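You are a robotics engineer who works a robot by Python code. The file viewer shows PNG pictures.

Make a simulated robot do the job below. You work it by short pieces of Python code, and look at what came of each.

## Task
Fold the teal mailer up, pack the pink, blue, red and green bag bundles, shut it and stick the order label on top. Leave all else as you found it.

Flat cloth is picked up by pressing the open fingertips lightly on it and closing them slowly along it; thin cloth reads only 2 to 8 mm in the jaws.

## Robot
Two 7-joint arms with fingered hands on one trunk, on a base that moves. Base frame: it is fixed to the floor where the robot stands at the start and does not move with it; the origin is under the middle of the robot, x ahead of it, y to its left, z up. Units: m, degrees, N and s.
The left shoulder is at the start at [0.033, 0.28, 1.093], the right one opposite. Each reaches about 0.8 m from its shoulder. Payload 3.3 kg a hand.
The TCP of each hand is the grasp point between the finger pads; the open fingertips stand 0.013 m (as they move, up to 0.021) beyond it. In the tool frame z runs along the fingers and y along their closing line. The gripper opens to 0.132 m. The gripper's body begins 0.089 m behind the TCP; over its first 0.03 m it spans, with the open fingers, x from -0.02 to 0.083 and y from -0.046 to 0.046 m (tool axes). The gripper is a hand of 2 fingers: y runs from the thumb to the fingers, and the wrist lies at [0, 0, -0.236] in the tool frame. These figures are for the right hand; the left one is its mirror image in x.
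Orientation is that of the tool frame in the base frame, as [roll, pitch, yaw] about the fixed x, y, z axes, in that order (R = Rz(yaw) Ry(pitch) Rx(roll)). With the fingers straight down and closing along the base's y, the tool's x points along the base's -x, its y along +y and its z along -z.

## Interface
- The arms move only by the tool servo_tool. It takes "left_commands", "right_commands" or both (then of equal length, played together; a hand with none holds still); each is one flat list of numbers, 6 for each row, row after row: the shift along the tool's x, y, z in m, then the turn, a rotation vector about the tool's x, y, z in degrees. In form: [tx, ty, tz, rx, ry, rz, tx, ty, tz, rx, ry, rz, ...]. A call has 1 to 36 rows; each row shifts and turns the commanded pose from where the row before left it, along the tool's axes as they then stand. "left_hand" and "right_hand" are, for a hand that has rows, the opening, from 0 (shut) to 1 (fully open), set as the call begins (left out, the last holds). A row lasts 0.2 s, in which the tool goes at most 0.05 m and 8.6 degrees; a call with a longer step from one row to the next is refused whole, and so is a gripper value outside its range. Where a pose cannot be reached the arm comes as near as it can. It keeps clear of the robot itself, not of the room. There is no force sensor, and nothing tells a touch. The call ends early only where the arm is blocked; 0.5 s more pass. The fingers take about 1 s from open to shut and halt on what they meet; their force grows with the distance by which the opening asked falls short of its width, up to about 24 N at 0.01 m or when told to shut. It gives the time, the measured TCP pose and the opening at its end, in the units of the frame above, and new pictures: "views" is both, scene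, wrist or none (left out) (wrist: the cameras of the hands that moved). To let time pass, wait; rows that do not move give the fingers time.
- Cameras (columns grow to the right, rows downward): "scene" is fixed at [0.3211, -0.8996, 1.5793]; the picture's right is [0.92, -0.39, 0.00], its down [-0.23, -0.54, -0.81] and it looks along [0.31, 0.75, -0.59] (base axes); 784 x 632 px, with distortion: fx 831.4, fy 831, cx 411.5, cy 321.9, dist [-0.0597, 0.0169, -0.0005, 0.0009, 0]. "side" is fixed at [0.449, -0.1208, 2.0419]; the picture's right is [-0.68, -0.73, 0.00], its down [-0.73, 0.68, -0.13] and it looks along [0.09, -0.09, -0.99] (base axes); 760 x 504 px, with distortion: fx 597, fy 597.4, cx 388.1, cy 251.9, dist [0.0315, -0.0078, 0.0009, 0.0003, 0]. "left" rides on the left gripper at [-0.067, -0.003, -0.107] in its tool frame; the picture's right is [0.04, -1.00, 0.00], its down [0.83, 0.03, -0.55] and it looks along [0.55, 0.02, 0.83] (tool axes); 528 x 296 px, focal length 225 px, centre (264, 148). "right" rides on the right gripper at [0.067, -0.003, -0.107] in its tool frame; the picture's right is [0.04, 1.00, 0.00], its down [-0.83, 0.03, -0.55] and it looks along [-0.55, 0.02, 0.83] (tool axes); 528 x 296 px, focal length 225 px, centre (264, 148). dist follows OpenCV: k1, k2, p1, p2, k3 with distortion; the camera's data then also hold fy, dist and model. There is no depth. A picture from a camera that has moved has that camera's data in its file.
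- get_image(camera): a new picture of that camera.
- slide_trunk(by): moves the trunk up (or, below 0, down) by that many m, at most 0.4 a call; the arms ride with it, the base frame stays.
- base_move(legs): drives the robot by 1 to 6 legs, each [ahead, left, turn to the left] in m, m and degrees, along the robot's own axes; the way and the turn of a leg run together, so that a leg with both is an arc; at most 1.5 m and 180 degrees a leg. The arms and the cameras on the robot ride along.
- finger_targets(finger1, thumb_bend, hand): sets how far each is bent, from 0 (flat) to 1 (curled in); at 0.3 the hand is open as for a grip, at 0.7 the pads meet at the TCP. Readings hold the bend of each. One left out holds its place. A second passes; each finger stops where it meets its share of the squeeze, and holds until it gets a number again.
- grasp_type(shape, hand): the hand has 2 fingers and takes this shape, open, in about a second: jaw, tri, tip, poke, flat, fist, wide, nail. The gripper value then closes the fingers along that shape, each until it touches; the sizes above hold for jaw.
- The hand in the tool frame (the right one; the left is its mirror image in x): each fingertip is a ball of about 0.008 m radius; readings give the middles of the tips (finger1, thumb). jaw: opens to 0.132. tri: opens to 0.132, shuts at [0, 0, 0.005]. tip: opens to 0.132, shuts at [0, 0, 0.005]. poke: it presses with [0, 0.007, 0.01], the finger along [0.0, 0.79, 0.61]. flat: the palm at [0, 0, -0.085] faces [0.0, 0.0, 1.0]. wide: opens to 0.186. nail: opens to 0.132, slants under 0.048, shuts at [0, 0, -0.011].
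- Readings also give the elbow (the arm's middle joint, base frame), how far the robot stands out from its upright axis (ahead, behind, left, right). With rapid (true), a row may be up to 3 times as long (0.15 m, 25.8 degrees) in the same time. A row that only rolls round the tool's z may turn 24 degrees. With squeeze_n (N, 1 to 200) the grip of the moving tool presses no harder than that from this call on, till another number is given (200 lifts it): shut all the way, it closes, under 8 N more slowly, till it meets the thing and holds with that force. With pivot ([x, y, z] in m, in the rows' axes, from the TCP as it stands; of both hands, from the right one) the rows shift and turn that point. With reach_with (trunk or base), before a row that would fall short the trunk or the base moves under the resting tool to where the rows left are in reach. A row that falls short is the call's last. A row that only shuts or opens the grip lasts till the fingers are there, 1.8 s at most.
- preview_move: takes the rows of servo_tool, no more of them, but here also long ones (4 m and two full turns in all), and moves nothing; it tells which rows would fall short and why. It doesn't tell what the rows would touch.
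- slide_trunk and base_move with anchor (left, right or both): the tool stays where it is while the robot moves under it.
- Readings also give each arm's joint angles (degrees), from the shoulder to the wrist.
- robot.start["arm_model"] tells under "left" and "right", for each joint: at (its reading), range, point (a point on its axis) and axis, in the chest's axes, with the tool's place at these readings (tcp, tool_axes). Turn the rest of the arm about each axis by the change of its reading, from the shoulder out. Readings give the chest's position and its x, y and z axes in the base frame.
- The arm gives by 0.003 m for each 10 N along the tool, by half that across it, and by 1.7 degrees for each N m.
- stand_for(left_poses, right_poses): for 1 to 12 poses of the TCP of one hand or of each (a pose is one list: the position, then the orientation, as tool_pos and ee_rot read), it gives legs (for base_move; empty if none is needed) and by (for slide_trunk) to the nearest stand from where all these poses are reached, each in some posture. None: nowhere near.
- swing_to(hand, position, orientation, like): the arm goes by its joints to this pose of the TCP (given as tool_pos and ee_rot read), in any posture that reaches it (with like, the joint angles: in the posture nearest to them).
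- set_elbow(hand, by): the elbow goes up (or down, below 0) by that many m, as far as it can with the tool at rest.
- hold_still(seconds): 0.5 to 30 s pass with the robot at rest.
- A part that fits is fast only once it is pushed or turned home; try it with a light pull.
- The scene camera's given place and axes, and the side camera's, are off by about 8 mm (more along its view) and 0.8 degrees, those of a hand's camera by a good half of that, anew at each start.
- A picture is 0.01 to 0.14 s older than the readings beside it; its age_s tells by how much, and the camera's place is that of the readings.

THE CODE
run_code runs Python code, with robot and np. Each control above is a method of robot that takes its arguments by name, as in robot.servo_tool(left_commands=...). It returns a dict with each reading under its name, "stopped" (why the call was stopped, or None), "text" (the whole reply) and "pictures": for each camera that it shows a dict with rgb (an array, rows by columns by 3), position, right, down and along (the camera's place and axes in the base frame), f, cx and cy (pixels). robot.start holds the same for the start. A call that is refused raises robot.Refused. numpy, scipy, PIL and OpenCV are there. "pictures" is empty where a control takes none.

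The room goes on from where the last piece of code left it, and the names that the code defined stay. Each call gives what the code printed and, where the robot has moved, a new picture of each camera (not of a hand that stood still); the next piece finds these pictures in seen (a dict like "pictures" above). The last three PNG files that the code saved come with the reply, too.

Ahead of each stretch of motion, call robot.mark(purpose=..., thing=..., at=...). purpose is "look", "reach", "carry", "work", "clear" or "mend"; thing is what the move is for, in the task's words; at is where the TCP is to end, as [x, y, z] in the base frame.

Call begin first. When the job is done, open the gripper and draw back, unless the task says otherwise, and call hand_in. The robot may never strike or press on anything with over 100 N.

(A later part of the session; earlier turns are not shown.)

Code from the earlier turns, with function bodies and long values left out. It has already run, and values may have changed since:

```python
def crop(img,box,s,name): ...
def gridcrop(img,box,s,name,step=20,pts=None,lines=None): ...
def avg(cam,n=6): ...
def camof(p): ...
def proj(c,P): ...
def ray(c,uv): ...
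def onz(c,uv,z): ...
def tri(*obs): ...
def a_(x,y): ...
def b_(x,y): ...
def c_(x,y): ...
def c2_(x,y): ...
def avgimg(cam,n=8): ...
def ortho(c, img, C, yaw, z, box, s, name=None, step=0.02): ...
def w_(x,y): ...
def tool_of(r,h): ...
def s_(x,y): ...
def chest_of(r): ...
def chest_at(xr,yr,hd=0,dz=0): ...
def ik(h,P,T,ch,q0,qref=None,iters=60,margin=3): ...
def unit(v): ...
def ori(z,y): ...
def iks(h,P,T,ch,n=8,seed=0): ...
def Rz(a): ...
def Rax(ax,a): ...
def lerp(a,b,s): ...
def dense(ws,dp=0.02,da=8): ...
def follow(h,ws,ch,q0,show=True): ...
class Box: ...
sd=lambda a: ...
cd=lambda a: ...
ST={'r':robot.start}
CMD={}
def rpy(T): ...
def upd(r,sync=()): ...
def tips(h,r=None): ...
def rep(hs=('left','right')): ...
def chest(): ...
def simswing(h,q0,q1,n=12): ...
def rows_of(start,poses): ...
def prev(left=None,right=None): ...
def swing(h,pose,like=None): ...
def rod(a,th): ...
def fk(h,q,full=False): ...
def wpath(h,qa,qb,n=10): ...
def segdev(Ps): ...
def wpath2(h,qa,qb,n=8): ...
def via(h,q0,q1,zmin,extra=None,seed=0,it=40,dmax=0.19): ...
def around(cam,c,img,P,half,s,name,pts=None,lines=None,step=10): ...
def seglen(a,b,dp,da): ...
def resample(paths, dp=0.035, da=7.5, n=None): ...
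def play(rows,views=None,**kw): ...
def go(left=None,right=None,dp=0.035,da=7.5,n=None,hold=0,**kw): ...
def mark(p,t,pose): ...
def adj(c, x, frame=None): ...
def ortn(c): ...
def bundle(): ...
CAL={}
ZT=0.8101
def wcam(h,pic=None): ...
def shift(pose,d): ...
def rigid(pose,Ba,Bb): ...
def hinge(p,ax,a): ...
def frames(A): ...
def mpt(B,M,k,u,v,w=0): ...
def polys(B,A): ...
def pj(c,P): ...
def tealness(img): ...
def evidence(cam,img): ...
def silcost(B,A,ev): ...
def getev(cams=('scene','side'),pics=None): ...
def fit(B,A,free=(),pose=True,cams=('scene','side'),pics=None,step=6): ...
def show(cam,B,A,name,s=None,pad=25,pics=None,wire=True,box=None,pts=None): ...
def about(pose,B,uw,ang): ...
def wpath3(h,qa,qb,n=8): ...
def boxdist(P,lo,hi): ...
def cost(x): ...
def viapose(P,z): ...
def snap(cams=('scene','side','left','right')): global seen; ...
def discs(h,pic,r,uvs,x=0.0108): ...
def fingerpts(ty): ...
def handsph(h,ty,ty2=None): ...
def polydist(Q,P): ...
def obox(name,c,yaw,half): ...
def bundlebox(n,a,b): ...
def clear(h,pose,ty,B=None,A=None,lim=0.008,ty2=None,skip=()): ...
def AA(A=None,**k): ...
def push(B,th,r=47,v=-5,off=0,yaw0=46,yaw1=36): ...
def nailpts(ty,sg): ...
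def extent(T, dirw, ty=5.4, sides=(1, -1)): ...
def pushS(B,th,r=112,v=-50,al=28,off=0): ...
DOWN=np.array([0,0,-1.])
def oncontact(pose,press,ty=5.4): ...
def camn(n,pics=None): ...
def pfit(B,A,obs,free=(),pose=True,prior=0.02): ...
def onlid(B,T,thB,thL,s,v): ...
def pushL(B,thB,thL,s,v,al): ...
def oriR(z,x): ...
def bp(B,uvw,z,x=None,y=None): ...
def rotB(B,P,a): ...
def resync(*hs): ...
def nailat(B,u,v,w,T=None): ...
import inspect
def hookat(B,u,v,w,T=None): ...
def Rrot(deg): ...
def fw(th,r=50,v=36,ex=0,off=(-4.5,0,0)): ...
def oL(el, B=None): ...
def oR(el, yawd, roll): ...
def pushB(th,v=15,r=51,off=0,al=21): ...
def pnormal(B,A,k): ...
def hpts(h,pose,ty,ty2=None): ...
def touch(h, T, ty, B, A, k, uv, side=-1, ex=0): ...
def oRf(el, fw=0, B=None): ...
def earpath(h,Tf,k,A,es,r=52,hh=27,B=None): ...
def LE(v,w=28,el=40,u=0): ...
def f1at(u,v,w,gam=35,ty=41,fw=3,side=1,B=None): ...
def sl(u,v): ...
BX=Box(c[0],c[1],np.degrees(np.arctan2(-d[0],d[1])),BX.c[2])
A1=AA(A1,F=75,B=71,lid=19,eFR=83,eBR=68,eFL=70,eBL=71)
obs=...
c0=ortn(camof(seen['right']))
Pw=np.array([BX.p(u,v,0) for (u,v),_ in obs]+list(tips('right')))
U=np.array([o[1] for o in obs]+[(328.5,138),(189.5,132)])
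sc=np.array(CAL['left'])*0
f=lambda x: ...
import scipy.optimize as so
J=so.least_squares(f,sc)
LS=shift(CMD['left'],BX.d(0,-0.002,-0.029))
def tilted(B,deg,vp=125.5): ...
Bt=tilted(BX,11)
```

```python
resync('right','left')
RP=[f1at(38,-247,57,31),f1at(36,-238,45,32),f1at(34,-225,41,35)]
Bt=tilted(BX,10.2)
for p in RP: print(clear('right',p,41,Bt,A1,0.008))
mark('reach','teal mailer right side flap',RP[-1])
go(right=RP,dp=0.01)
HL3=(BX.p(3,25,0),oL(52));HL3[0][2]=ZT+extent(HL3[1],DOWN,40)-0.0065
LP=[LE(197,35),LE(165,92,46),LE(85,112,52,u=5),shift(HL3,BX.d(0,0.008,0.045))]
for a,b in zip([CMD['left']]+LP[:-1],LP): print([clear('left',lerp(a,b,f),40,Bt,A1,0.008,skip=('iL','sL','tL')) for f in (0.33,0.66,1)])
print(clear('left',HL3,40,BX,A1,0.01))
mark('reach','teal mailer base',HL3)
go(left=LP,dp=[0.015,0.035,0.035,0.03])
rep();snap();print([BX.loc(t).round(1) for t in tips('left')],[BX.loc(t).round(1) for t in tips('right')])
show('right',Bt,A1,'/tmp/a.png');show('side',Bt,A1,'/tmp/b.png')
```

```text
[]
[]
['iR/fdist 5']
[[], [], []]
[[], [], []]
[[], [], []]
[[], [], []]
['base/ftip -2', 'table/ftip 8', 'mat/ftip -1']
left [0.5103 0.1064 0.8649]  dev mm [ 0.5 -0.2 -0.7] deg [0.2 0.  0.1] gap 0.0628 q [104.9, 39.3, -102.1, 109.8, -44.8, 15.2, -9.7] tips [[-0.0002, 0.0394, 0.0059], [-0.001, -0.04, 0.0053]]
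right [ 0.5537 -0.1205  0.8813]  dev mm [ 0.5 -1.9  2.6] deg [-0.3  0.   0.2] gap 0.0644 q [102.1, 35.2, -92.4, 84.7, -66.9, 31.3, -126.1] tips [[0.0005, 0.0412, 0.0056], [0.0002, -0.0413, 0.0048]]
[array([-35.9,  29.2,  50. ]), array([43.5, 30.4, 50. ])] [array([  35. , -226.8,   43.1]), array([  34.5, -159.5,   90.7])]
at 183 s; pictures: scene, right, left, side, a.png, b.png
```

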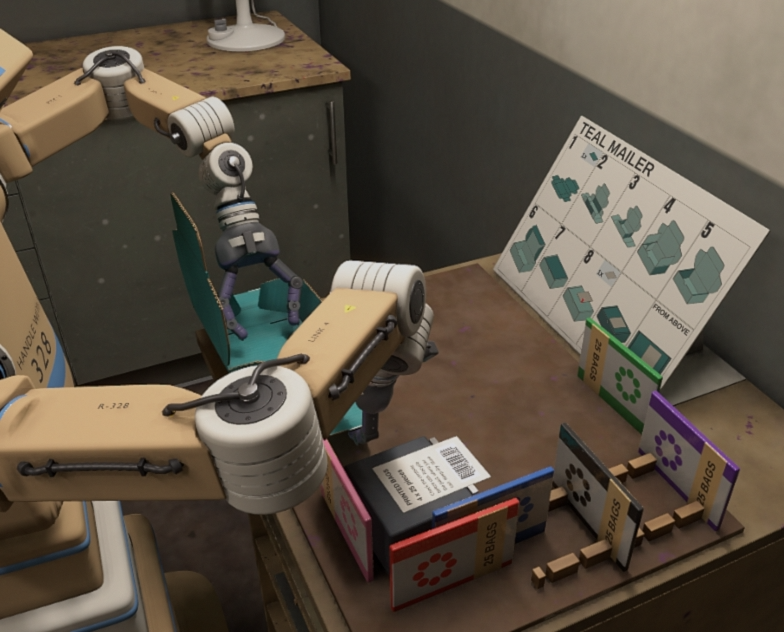

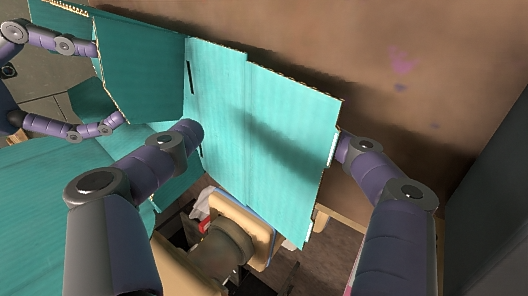

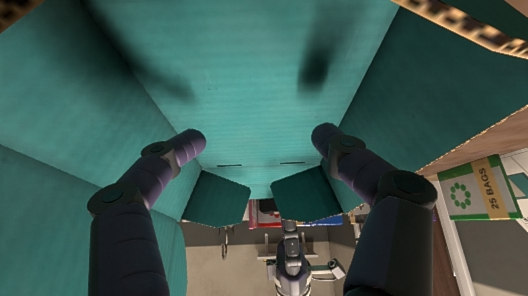

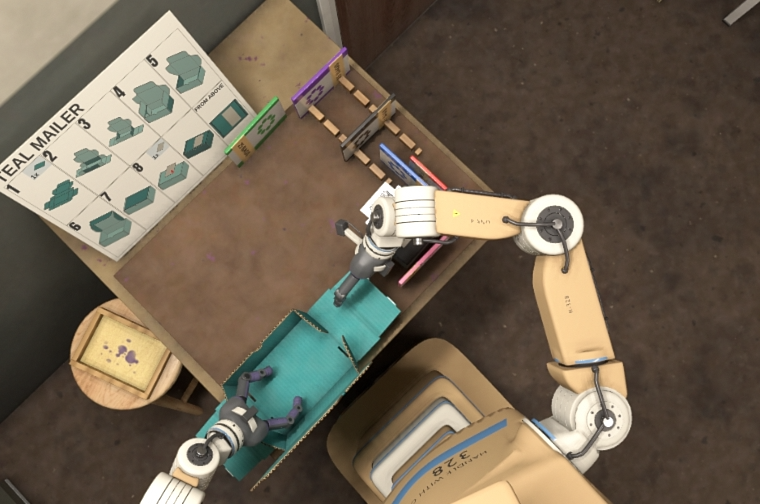

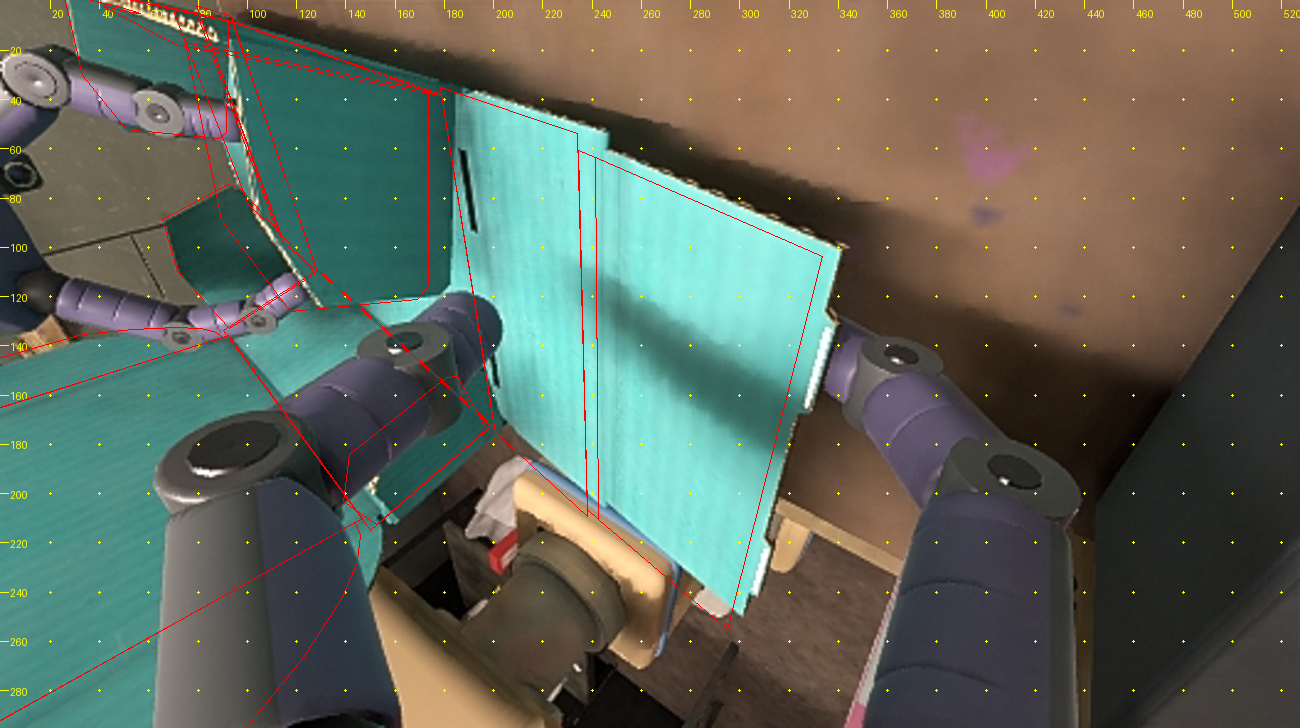

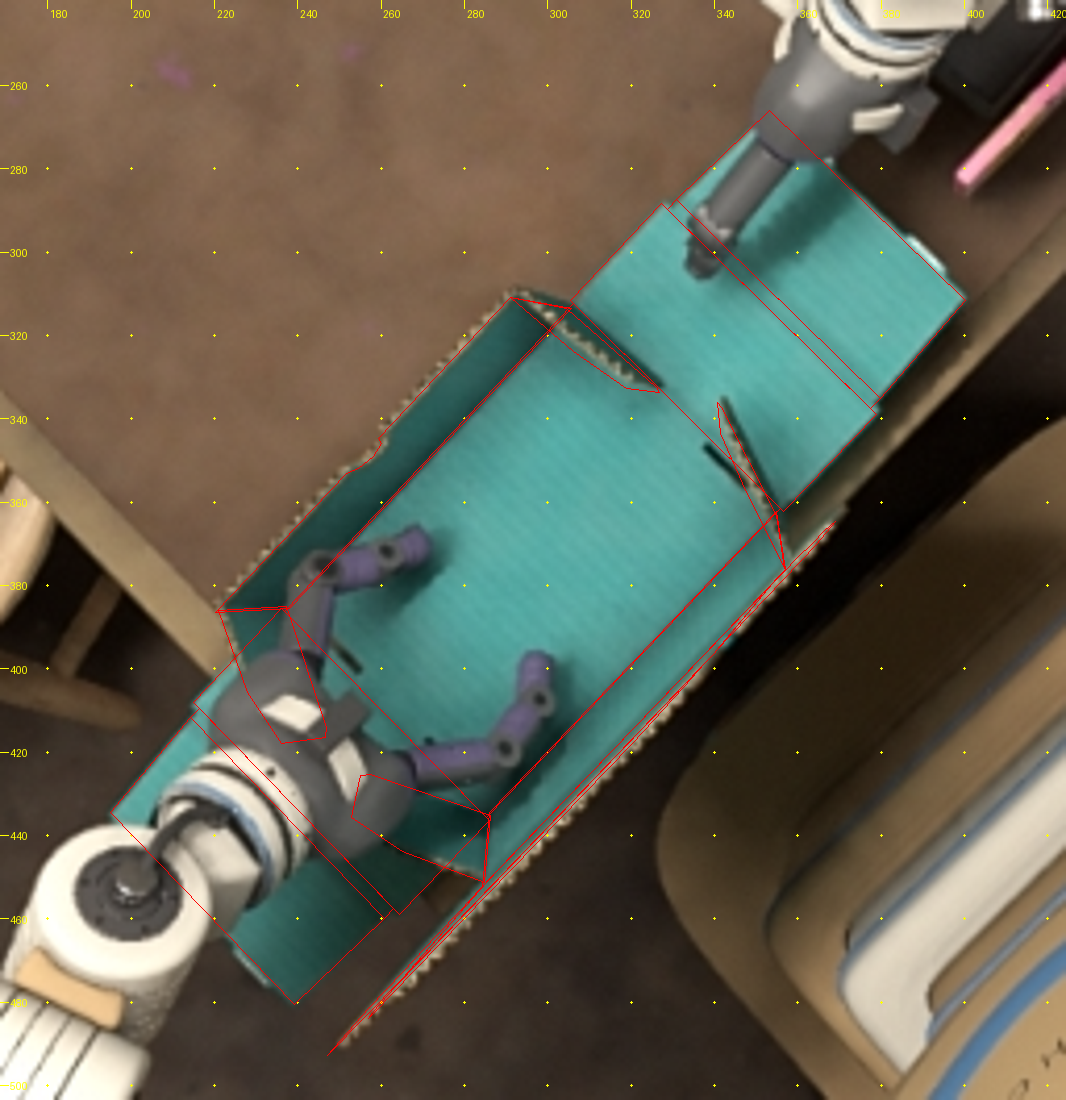

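```python
def sR(ph,r=121,u=None,gam=35):
    u=np.interp(ph,[30,80],[34,10]) if u is None else u
    return f1at(u,-103-r*cd(ph)-10.6*sd(ph)+2,r*sd(ph)-10.6*cd(ph)-0.75-2,gam)
mark('work','teal mailer right side wall',sR(100))
go(left=[shift(HL3,BX.d(0,0.004,0.022)),HL3],right=[CMD['right'],sR(27)],dp=[0.015,0.006])
rep();snap()
gridcrop(seen['right']['rgb'],(0,0,528,296),2,'/tmp/a.png',step=0)
go(right=[sR(p) for p in range(35,101,8)]+[sR(102)],dp=0.02)
rep();snap()
Bf,Af=fit(BX,AA(A1,sR=95,tR=5,eFR=95,eBR=95),free=('sR','tR','B'),pose=True)
show('left',Bf,Af,'/tmp/b.png');show('right',Bf,Af,'/tmp/c.png')
```

```text
left [0.5095 0.0992 0.8264]  dev mm [-0.7  0.6  5.8] deg [-0.3 -0.   0. ] gap 0.0628 q [99.2, 37.6, -103.6, 107.4, -41.8, 11.5, -13.5] tips [[0.0001, 0.0404, 0.0037], [-0.001, -0.0401, 0.0045]]
right [ 0.5543 -0.1077  0.8817]  dev mm [ 1.7 -0.4  1.3] deg [-0.5 -0.1  0.2] gap 0.0647 q [101.9, 33.2, -92.2, 83.9, -66.6, 30.8, -124.9] tips [[0.0005, 0.0412, 0.0056], [0.0002, -0.0413, 0.0048]]
left [0.5107 0.0982 0.8266]  dev mm [ 0.5 -0.4  6. ] deg [-0.3  0.3 -0.1] gap 0.0631 q [99.2, 37.4, -103.6, 106.9, -41.9, 12.2, -13.5] tips [[-0.0001, 0.0391, 0.0047], [-0.0005, -0.0396, 0.0051]]
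right [0.5233 0.0177 0.958 ]  dev mm [ 1.5 -1.   2.5] deg [-0.6 -0.   0.2] gap 0.0655 q [108.5, 16.6, -84.2, 83.9, -68.3, 28.3, -105.3] tips [[0.0003, 0.0425, 0.0051], [0.0002, -0.0413, 0.0048]]
box [0.5097 0.0713] 3.32 {'sR': 98.0, 'tR': 9.1, 'B': 68.4}
at 188 s; pictures: scene, right, left, side, a.png, b.png, c.png
```

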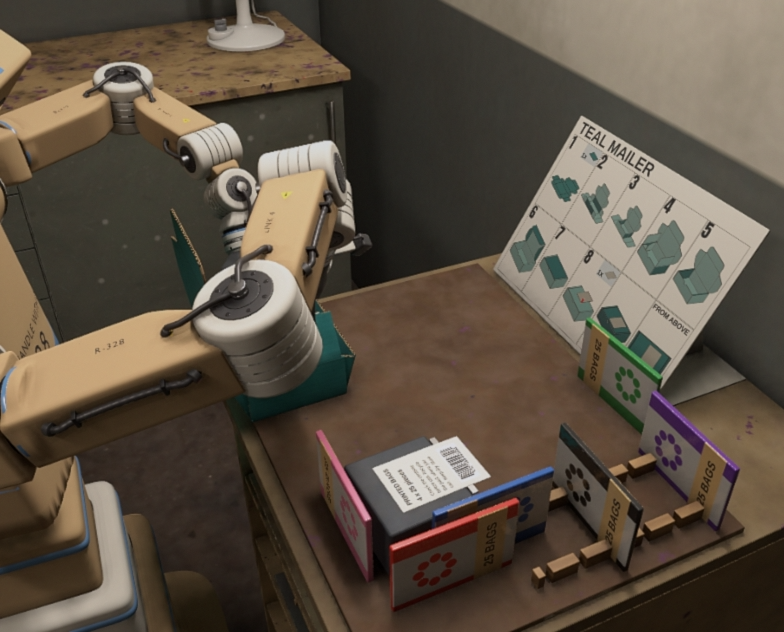

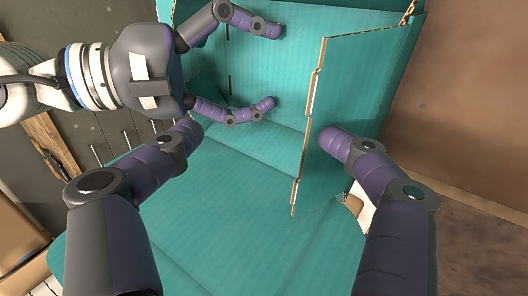

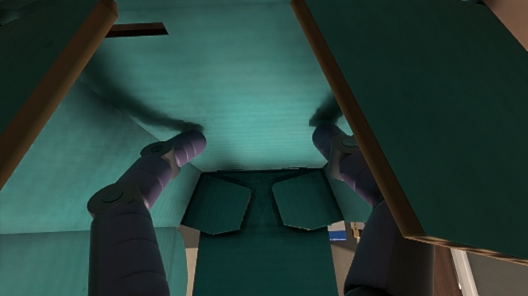

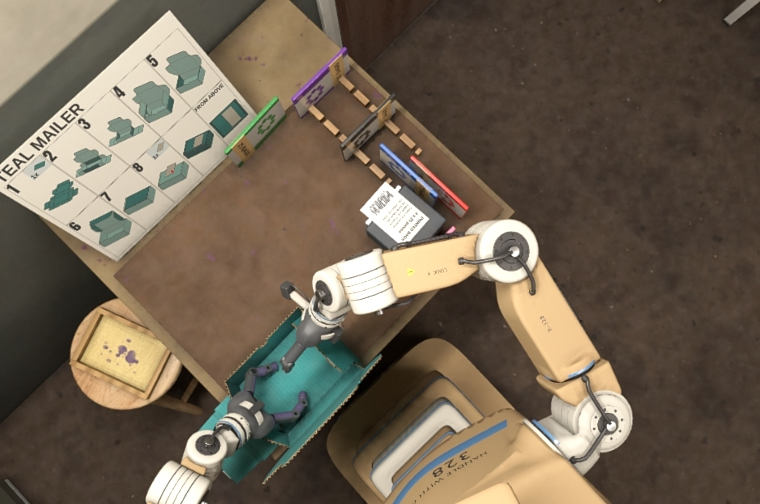

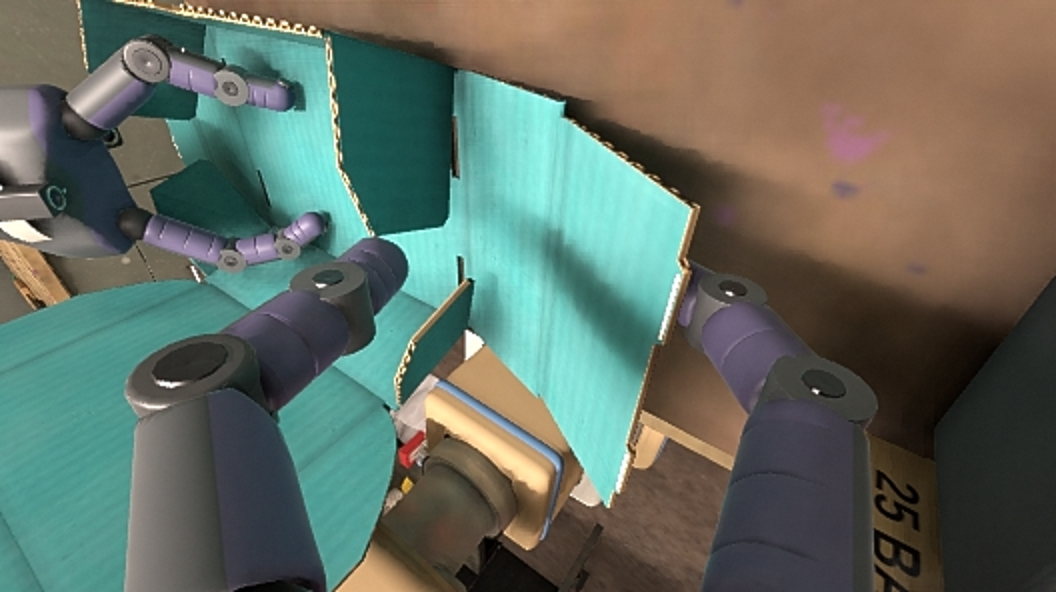

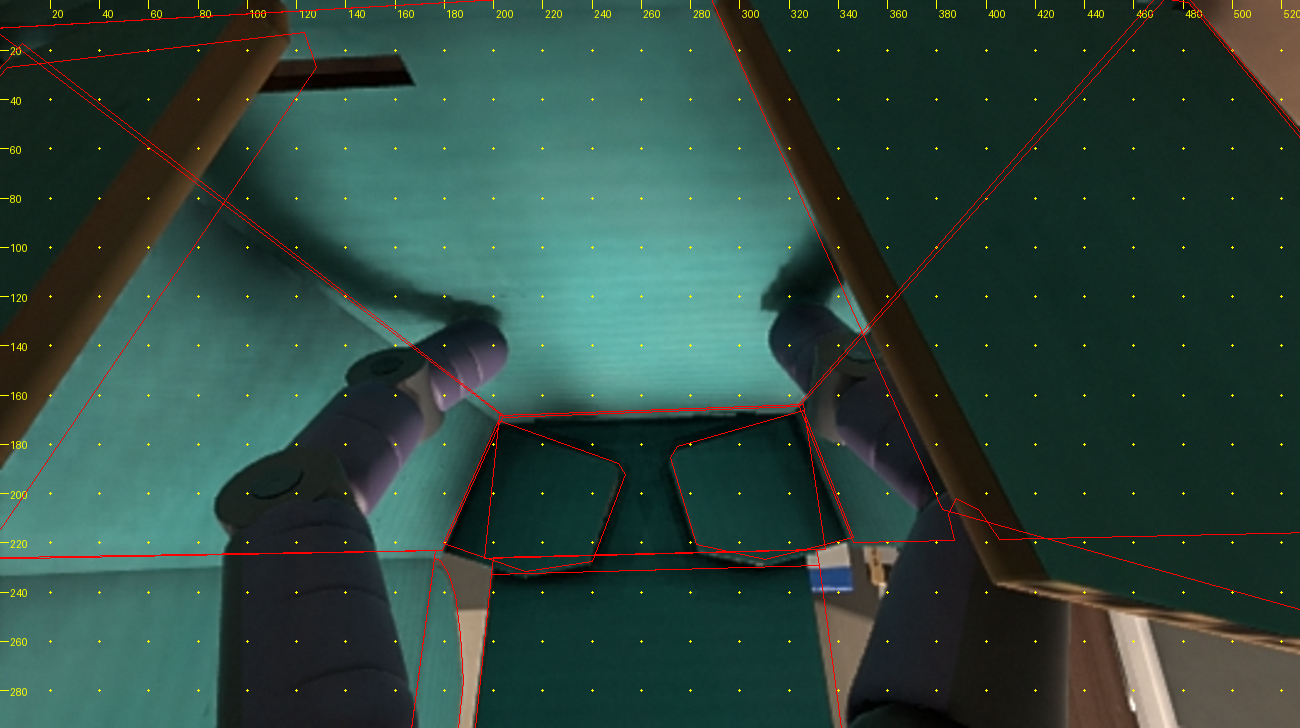

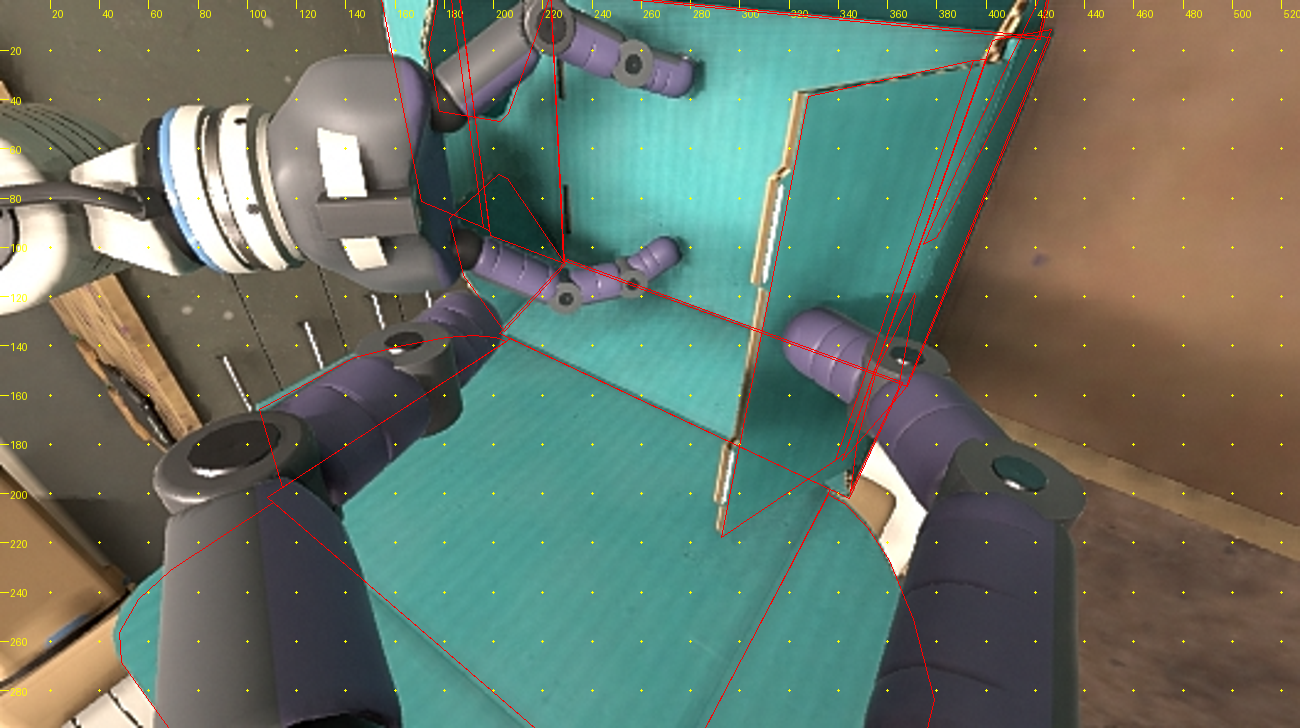

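```python
def fb(v,w,u=10,gam=35): return f1at(u,v+1.5,w-2.5,gam)
P1=[fb(-72,118),fb(-57,108),fb(-49,96),fb(-48,88)]
mark('work','teal mailer right inner wall',P1[-1])
go(right=P1,dp=0.011)
rep();snap();print([BX.loc(t).round(1) for t in tips('right')])
Bf,Af=fit(BX,AA(A1,B=68,sR=105,tR=30,iR=25,eFR=110,eBR=110),free=('sR','tR','B','F'),pose=False)
show('left',Bf,Af,'/tmp/b.png');show('right',Bf,Af,'/tmp/c.png');show('scene',Bf,Af,'/tmp/a.png',box=(220,290,380,440))
```

```text
left [0.5107 0.0982 0.8266]  dev mm [ 0.5 -0.4  6. ] deg [-0.4 -0.   0.2] gap 0.0634 q [99.2, 37.5, -103.6, 107.3, -41.8, 11.6, -13.4] tips [[0.0, 0.0403, 0.0051], [-0.0005, -0.0396, 0.0051]]
right [0.5219 0.0578 0.9245]  dev mm [ 2.3 -0.5  1.3] deg [-0.6 -0.2  0.2] gap 0.0608 q [104.8, 10.4, -86.0, 80.7, -64.7, 23.7, -104.1] tips [[-0.0004, 0.037, 0.0045], [0.0002, -0.0413, 0.0048]]
[array([ 12.1, -44.4,  89.8]), array([ 12.2,  20.4, 133.7])]
box [0.5085 0.0735] 3.07 {'sR': 103.5, 'tR': 30.0, 'B': 69.9, 'F': 72.8}
at 189 s; pictures: scene, right, side, b.png, c.png, a.png
```

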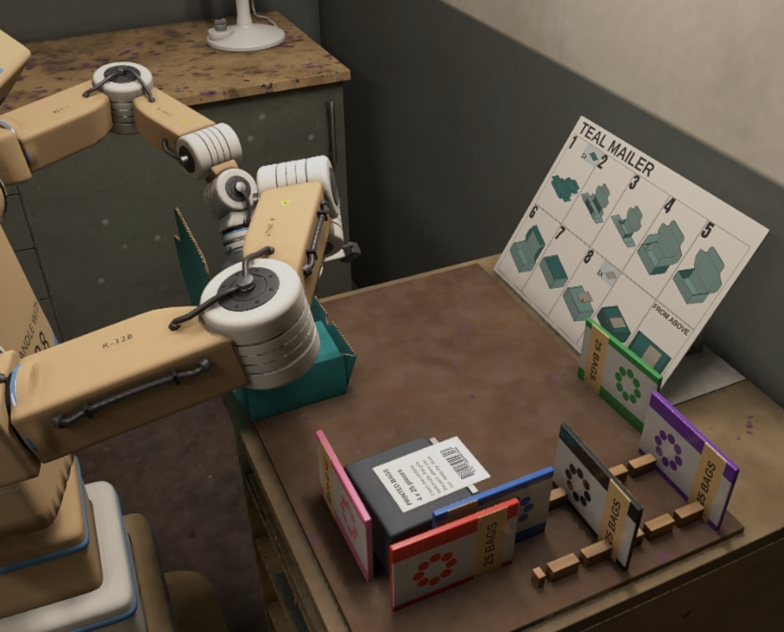

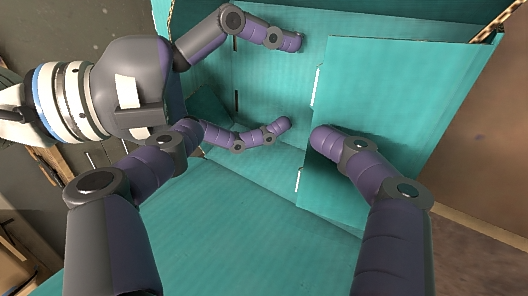

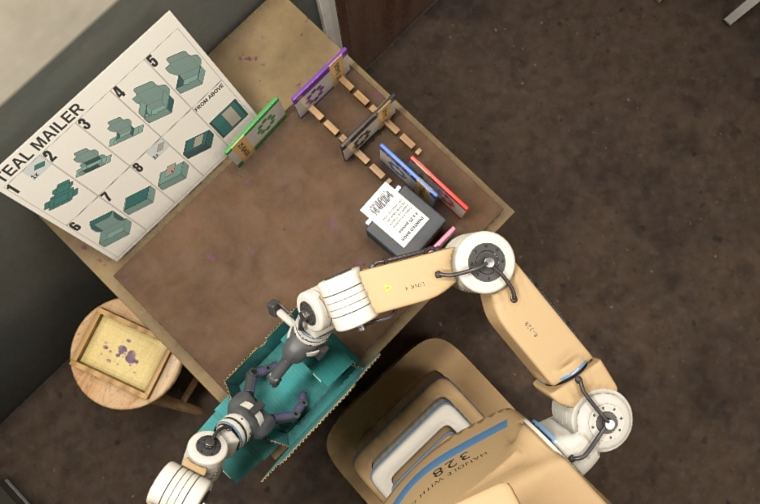

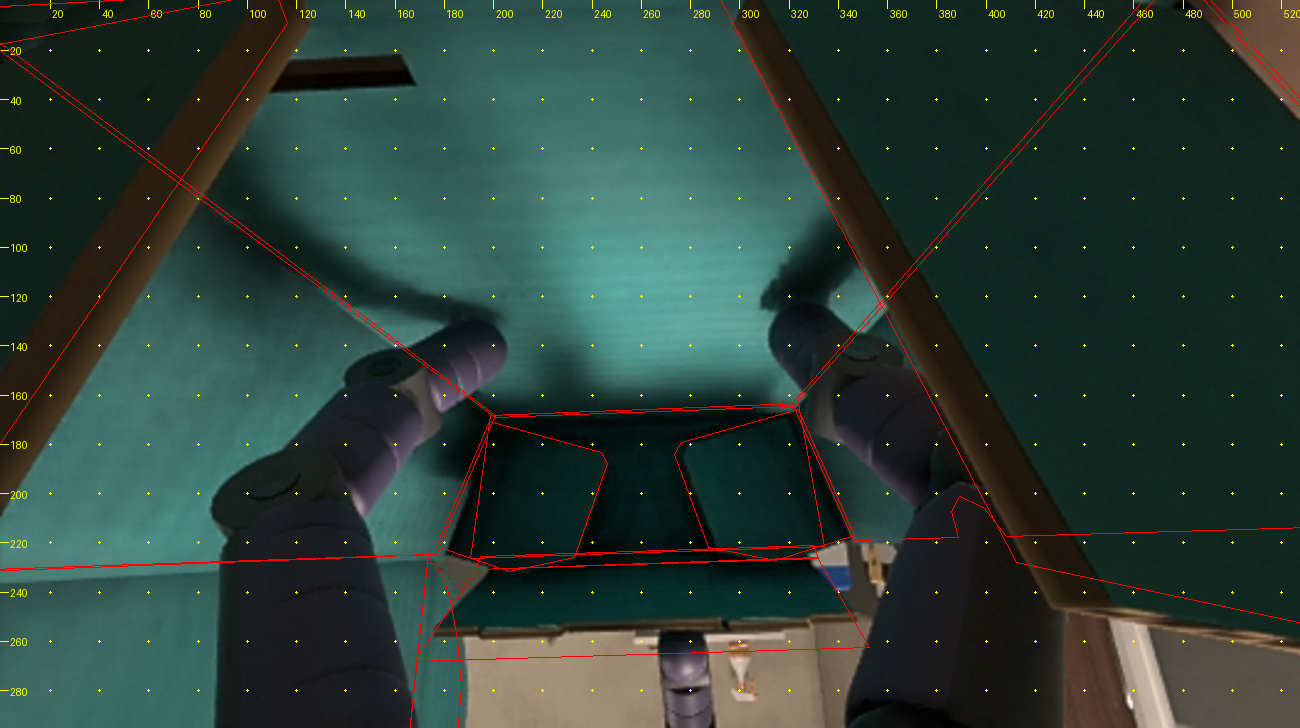

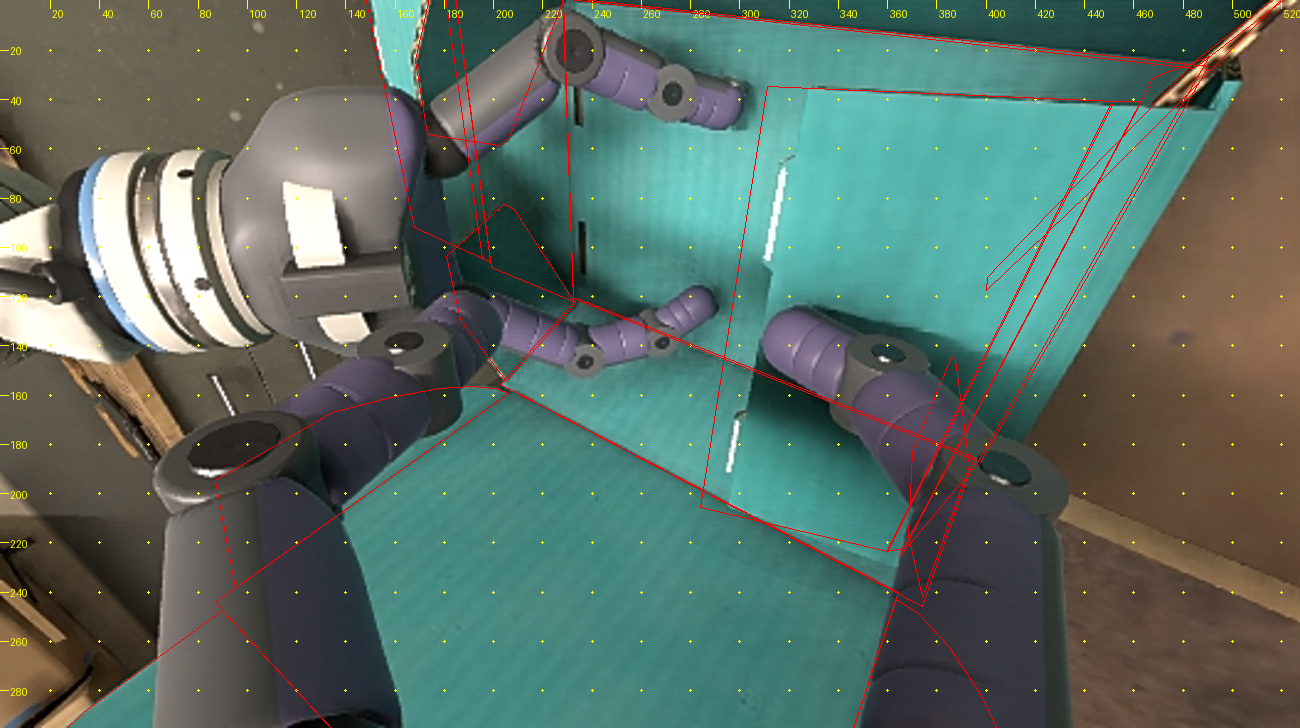

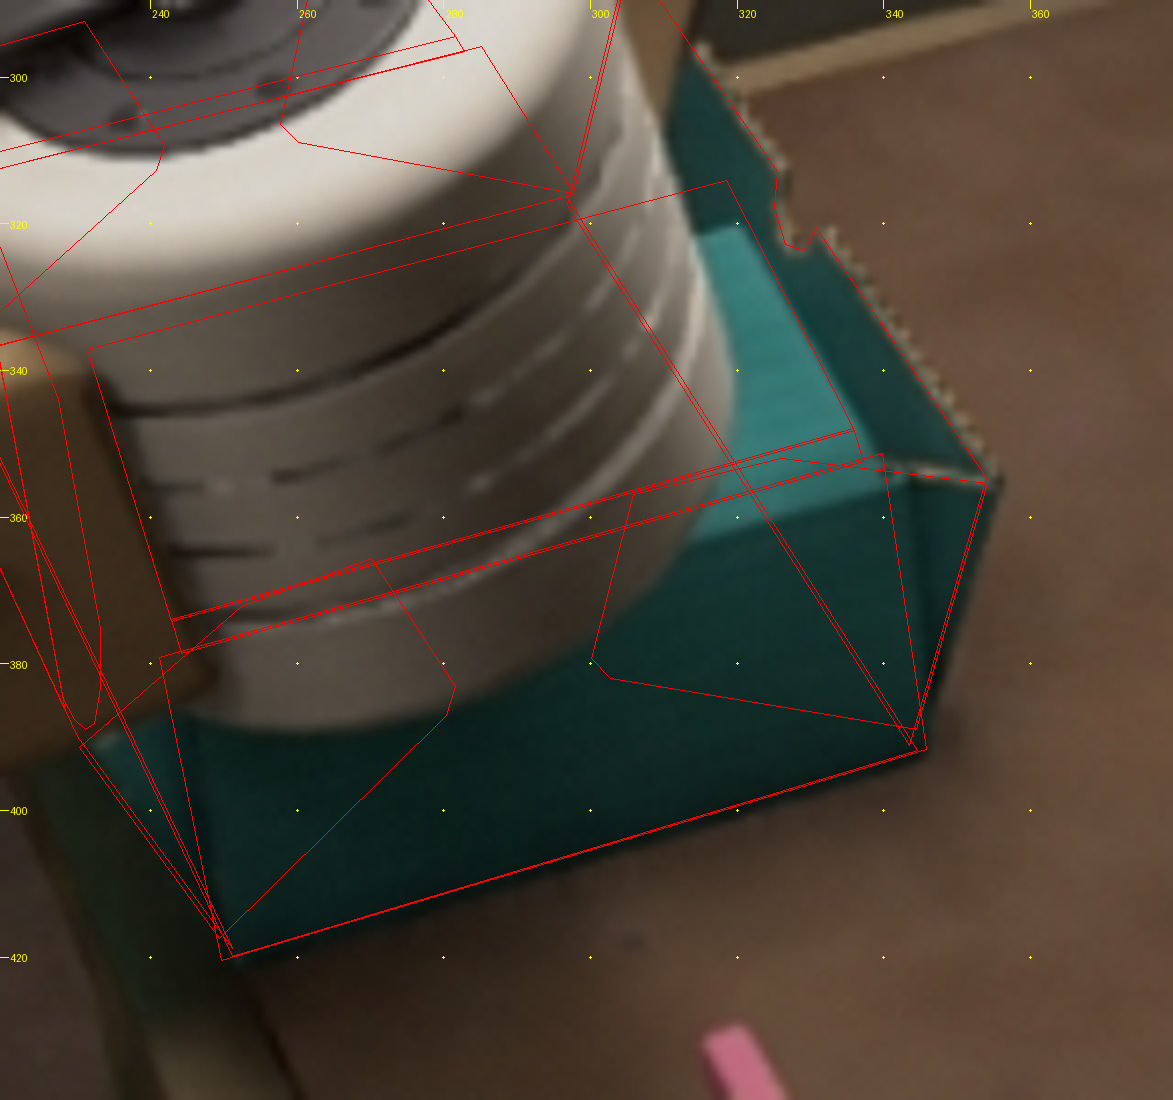

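```python
obs=[('right','iR',64,-235,(326,37)),('right','iR',-64,-235,(295,209)),('right','sR',71,-167,(501,34)),('scene','iR',64,-235,(320,320.5)),('scene','sR',71,-167,(342.5,355.5)),('left','iR',-64,-235,(175.5,257)),('left','iR',64,-235,(347,250)),('scene','F',132,-100.5,(355,354.5)),('scene','base',69,-103,(345,393))]
Bf,Af=pfit(BX,AA(A1,B=70,F=73,sR=93,tR=30,iR=40,eFR=95,eBR=95),obs,free=('sR','tR','iR','F'))
print(Bf.loc(tips('right')[0]),[Bf.loc(mpt(Bf,frames(Af),k,0,v)).round(1) for k,v in (('sR',-167),('tR',-173.5),('iR',-235))])
print(ST['r']['right_bend'],ST['r']['left_bend'])
```

```text
box [0.5075 0.0712] 4.08 {'sR': 95.0, 'tR': 66.3, 'iR': 1.8, 'F': 72.2} res [ 3.3 -0.   2.3 -2.1 -1.8 -0.4  0.2 -0.3  0.4 -1.  -2.1 -0.   0.1  2.   0.   0.2  0.3 -0.9]
[ 12.5095 -42.3983  89.8191] [array([  0. , -96.7,  62.9]), array([  0. , -91. ,  64.4]), array([ -0. , -32.2,  82.2])]
[0.53, 0.51] [0.51, 0.51]
at 189 s; pictures: none, as the robot has not moved
```

```python
BX=Box(0.508,0.072,3.5,BX.c[2])
def onI(r,be,d=12,H=(-96,64.5)): return (H[0]+r*cd(be)-d*sd(be),H[1]+r*sd(be)+d*cd(be))
def fpose(vw,gam,ty,side=1,u=8): return f1at(u-2,vw[0]+0.5,vw[1]-1.5,gam,ty,side=side)
mark('work','teal mailer right inner wall',fpose(onI(14,28),32,24))
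go(right=[fpose(onI(46,26),37,41),fpose(onI(28,29),42,41)],dp=0.012)
go(right=[fpose(onI(22,29),44,24),fpose(onI(16,29),44,24)],right_hand=0.23,n=4)
rep();snap();print([BX.loc(t).round(1) for t in tips('right')])
Af=AA(Af,tR=55)
show('left',BX,Af,'/tmp/b.png');show('right',BX,Af,'/tmp/c.png')
```

```text
left [0.5108 0.098  0.8266]  dev mm [ 0.6 -0.6  6. ] deg [-0.4  0.3 -0. ] gap 0.0635 q [99.2, 37.5, -103.6, 107.0, -41.9, 12.2, -13.5] tips [[0.0, 0.0403, 0.0051], [-0.0005, -0.0396, 0.0051]]
right [0.5206 0.0003 0.9139]  dev mm [1.9 1.3 2.3] deg [0.  0.2 0. ] gap 0.0272 q [96.4, 27.7, -82.3, 93.0, -58.8, 24.1, -109.5] tips [[0.0001, 0.0167, 0.0034], [-0.0007, -0.0221, 0.0036]]
[array([  8.1, -82. ,  89.7]), array([  7.4, -54. , 116.6])]
at 192 s; pictures: scene, right, side, b.png, c.png
```

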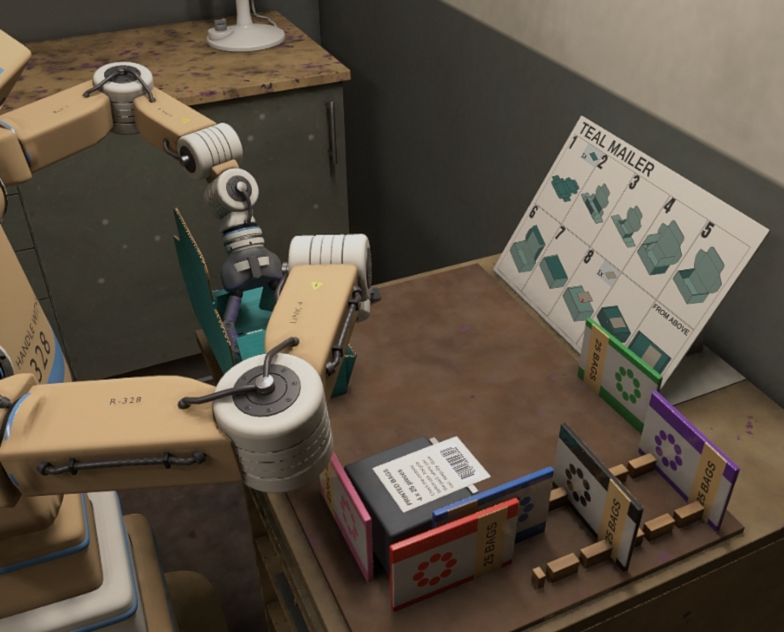

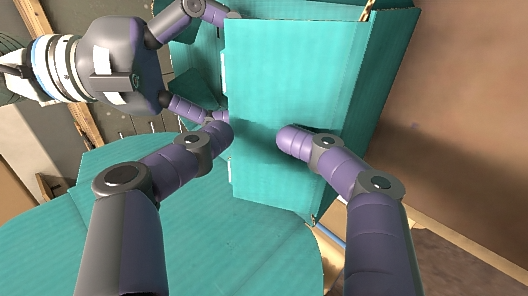

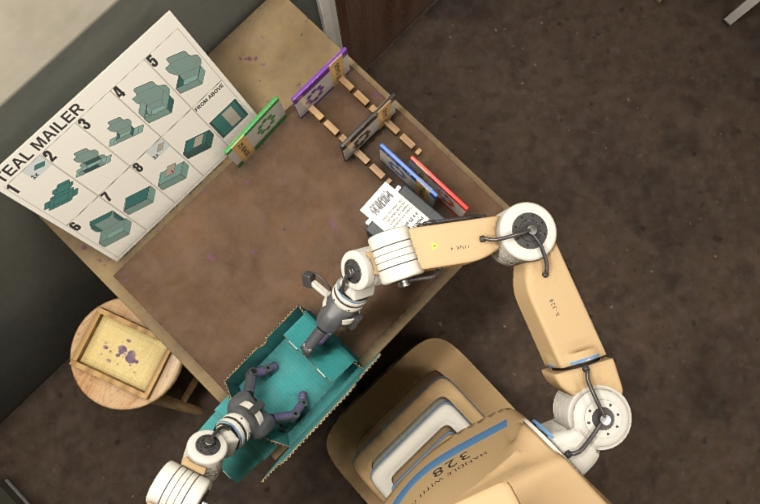

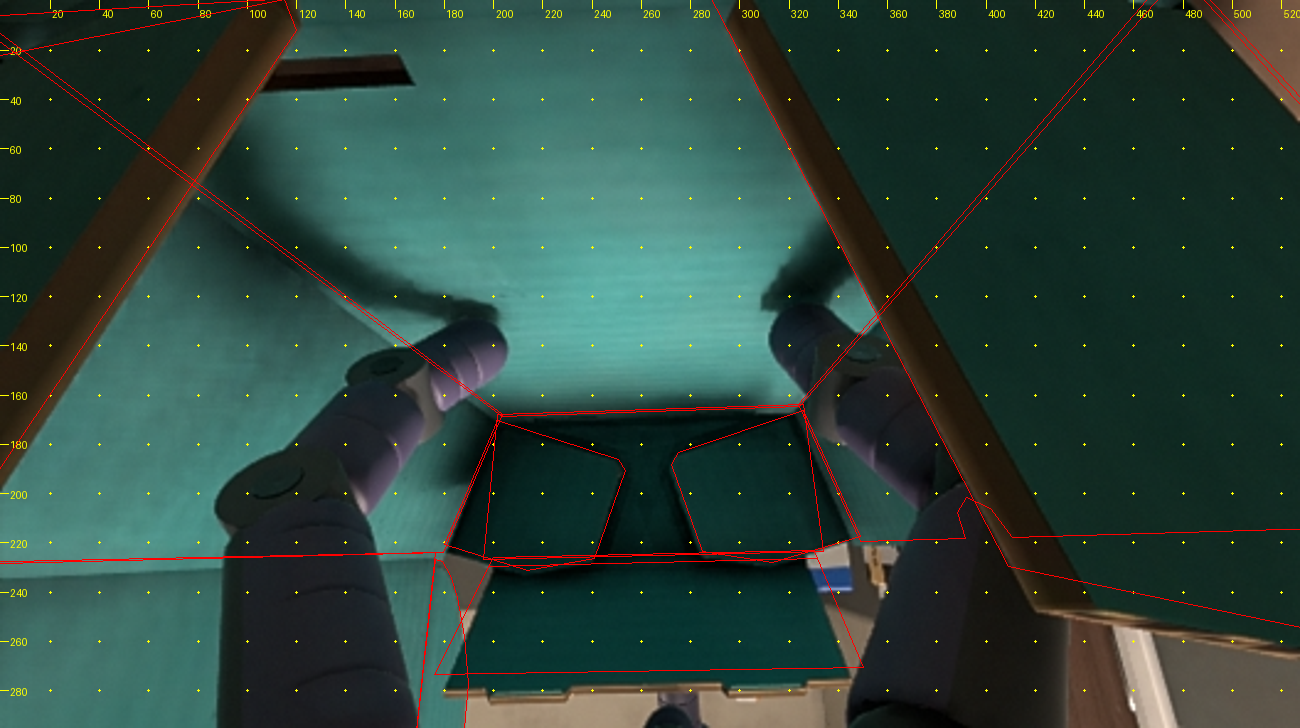

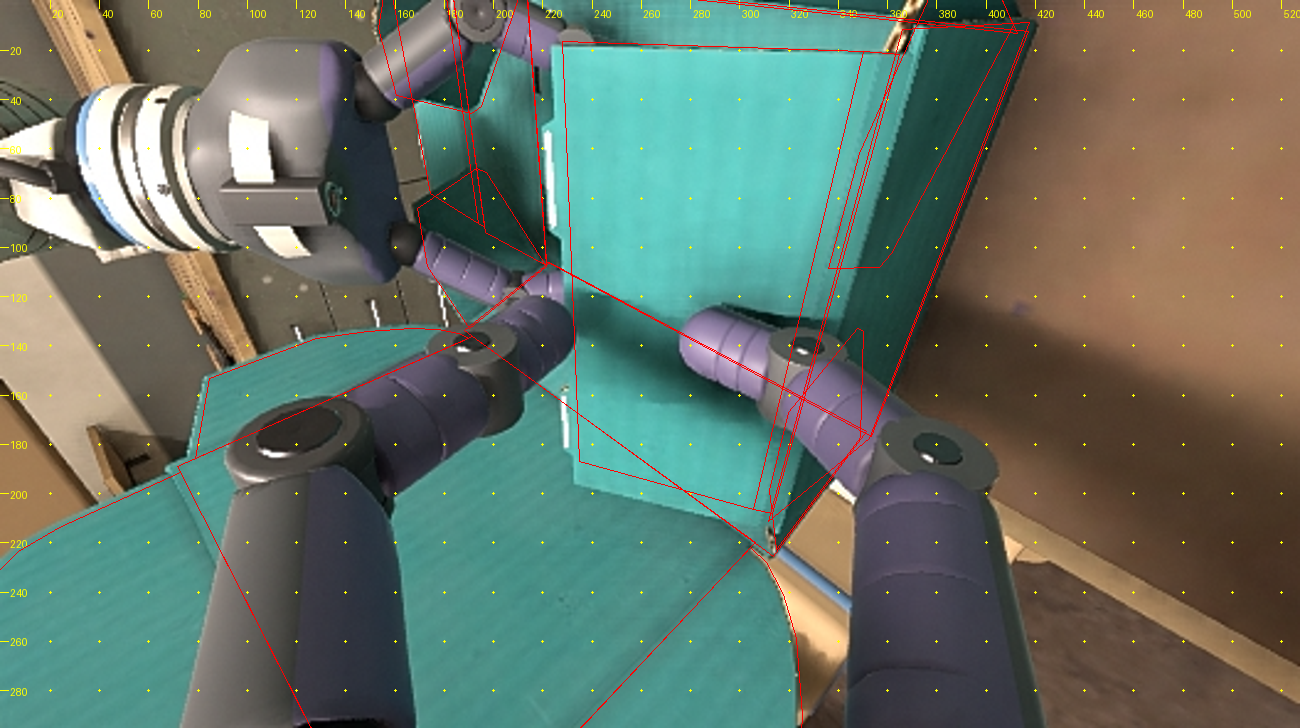

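```python
obs=[('right','iR',64,-235,(224,18)),('right','iR',-64,-235,(233,196)),('right','sR',71,-167,(377,9)),('left','iR',-64,-235,(180,280)),('left','iR',64,-235,(345,275))]
Bf,Af=pfit(BX,AA(Af,tR=30,iR=25),obs,free=('sR','tR','iR'),pose=False,prior=0.05)
print([BX.loc(mpt(BX,frames(Af),k,0,v)).round(1) for k,v in (('sR',-167),('tR',-173.5),('iR',-235))])
Hh=(-98,66)
pa=fpose(onI(49,31,11.5,Hh),29,22,side=-1)
go(right=[pa],dp=0.006,da=4)
rep();print([BX.loc(t).round(1) for t in tips('right')])
upd(robot.finger_targets(finger1=0.46,hand='right'));rep();print(ST['r']['right_bend'])
snap();print([BX.loc(t).round(1) for t in tips('right')])
show('left',BX,Af,'/tmp/b.png');show('right',BX,Af,'/tmp/c.png')
```

```text
box [0.508 0.072] 3.5 {'sR': 91.4, 'tR': 47.0, 'iR': 8.1} res [ 3.9  1.1  2.2 -0.2 -2.4  3.4 -0.6  0.5  3.2  2.7]
[array([   0. , -100.7,   63.2]), array([  0. , -96.1,  67. ]), array([ -0. , -44.9, 100.9])]
left [0.5109 0.098  0.8265]  dev mm [ 0.7 -0.6  5.9] deg [-0.4  0.3 -0. ] gap 0.0631 q [99.2, 37.4, -103.6, 106.8, -41.9, 12.2, -13.5] tips [[0.0, 0.0403, 0.0051], [-0.0005, -0.0396, 0.0051]]
right [ 0.5203 -0.0092  0.9066]  dev mm [1.  1.3 3.2] deg [ 0.1 -0.2  0.2] gap 0.0309 q [105.3, 18.5, -87.7, 87.6, -69.0, 23.9, -107.4] tips [[0.0002, 0.0262, 0.0063], [-0.0003, -0.0235, 0.0046]]
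[array([   7.3, -101.6,   78.3]), array([  6.7, -59. , 103.9])]
left [0.5111 0.0979 0.8264]  dev mm [ 0.9 -0.7  5.8] deg [-0.4 -0.1  0.2] gap 0.0633 q [99.2, 37.6, -103.6, 107.3, -41.8, 11.5, -13.4] tips [[0.0, 0.0403, 0.0051], [-0.0005, -0.0396, 0.0051]]
right [ 0.5205 -0.0136  0.9066]  dev mm [ 1.2 -3.1  3.2] deg [-1.  -0.   0.1] gap 0.0871 q [105.8, 18.0, -88.2, 87.1, -69.8, 24.1, -107.4] tips [[-0.0001, 0.0797, 0.0007], [0.0005, -0.0247, 0.0038]]
[0.26, 0.61]
[array([   7.2, -156.3,   58.5]), array([  7.5, -62.6, 104.7])]
at 195 s; pictures: scene, right, side, b.png, c.png
```

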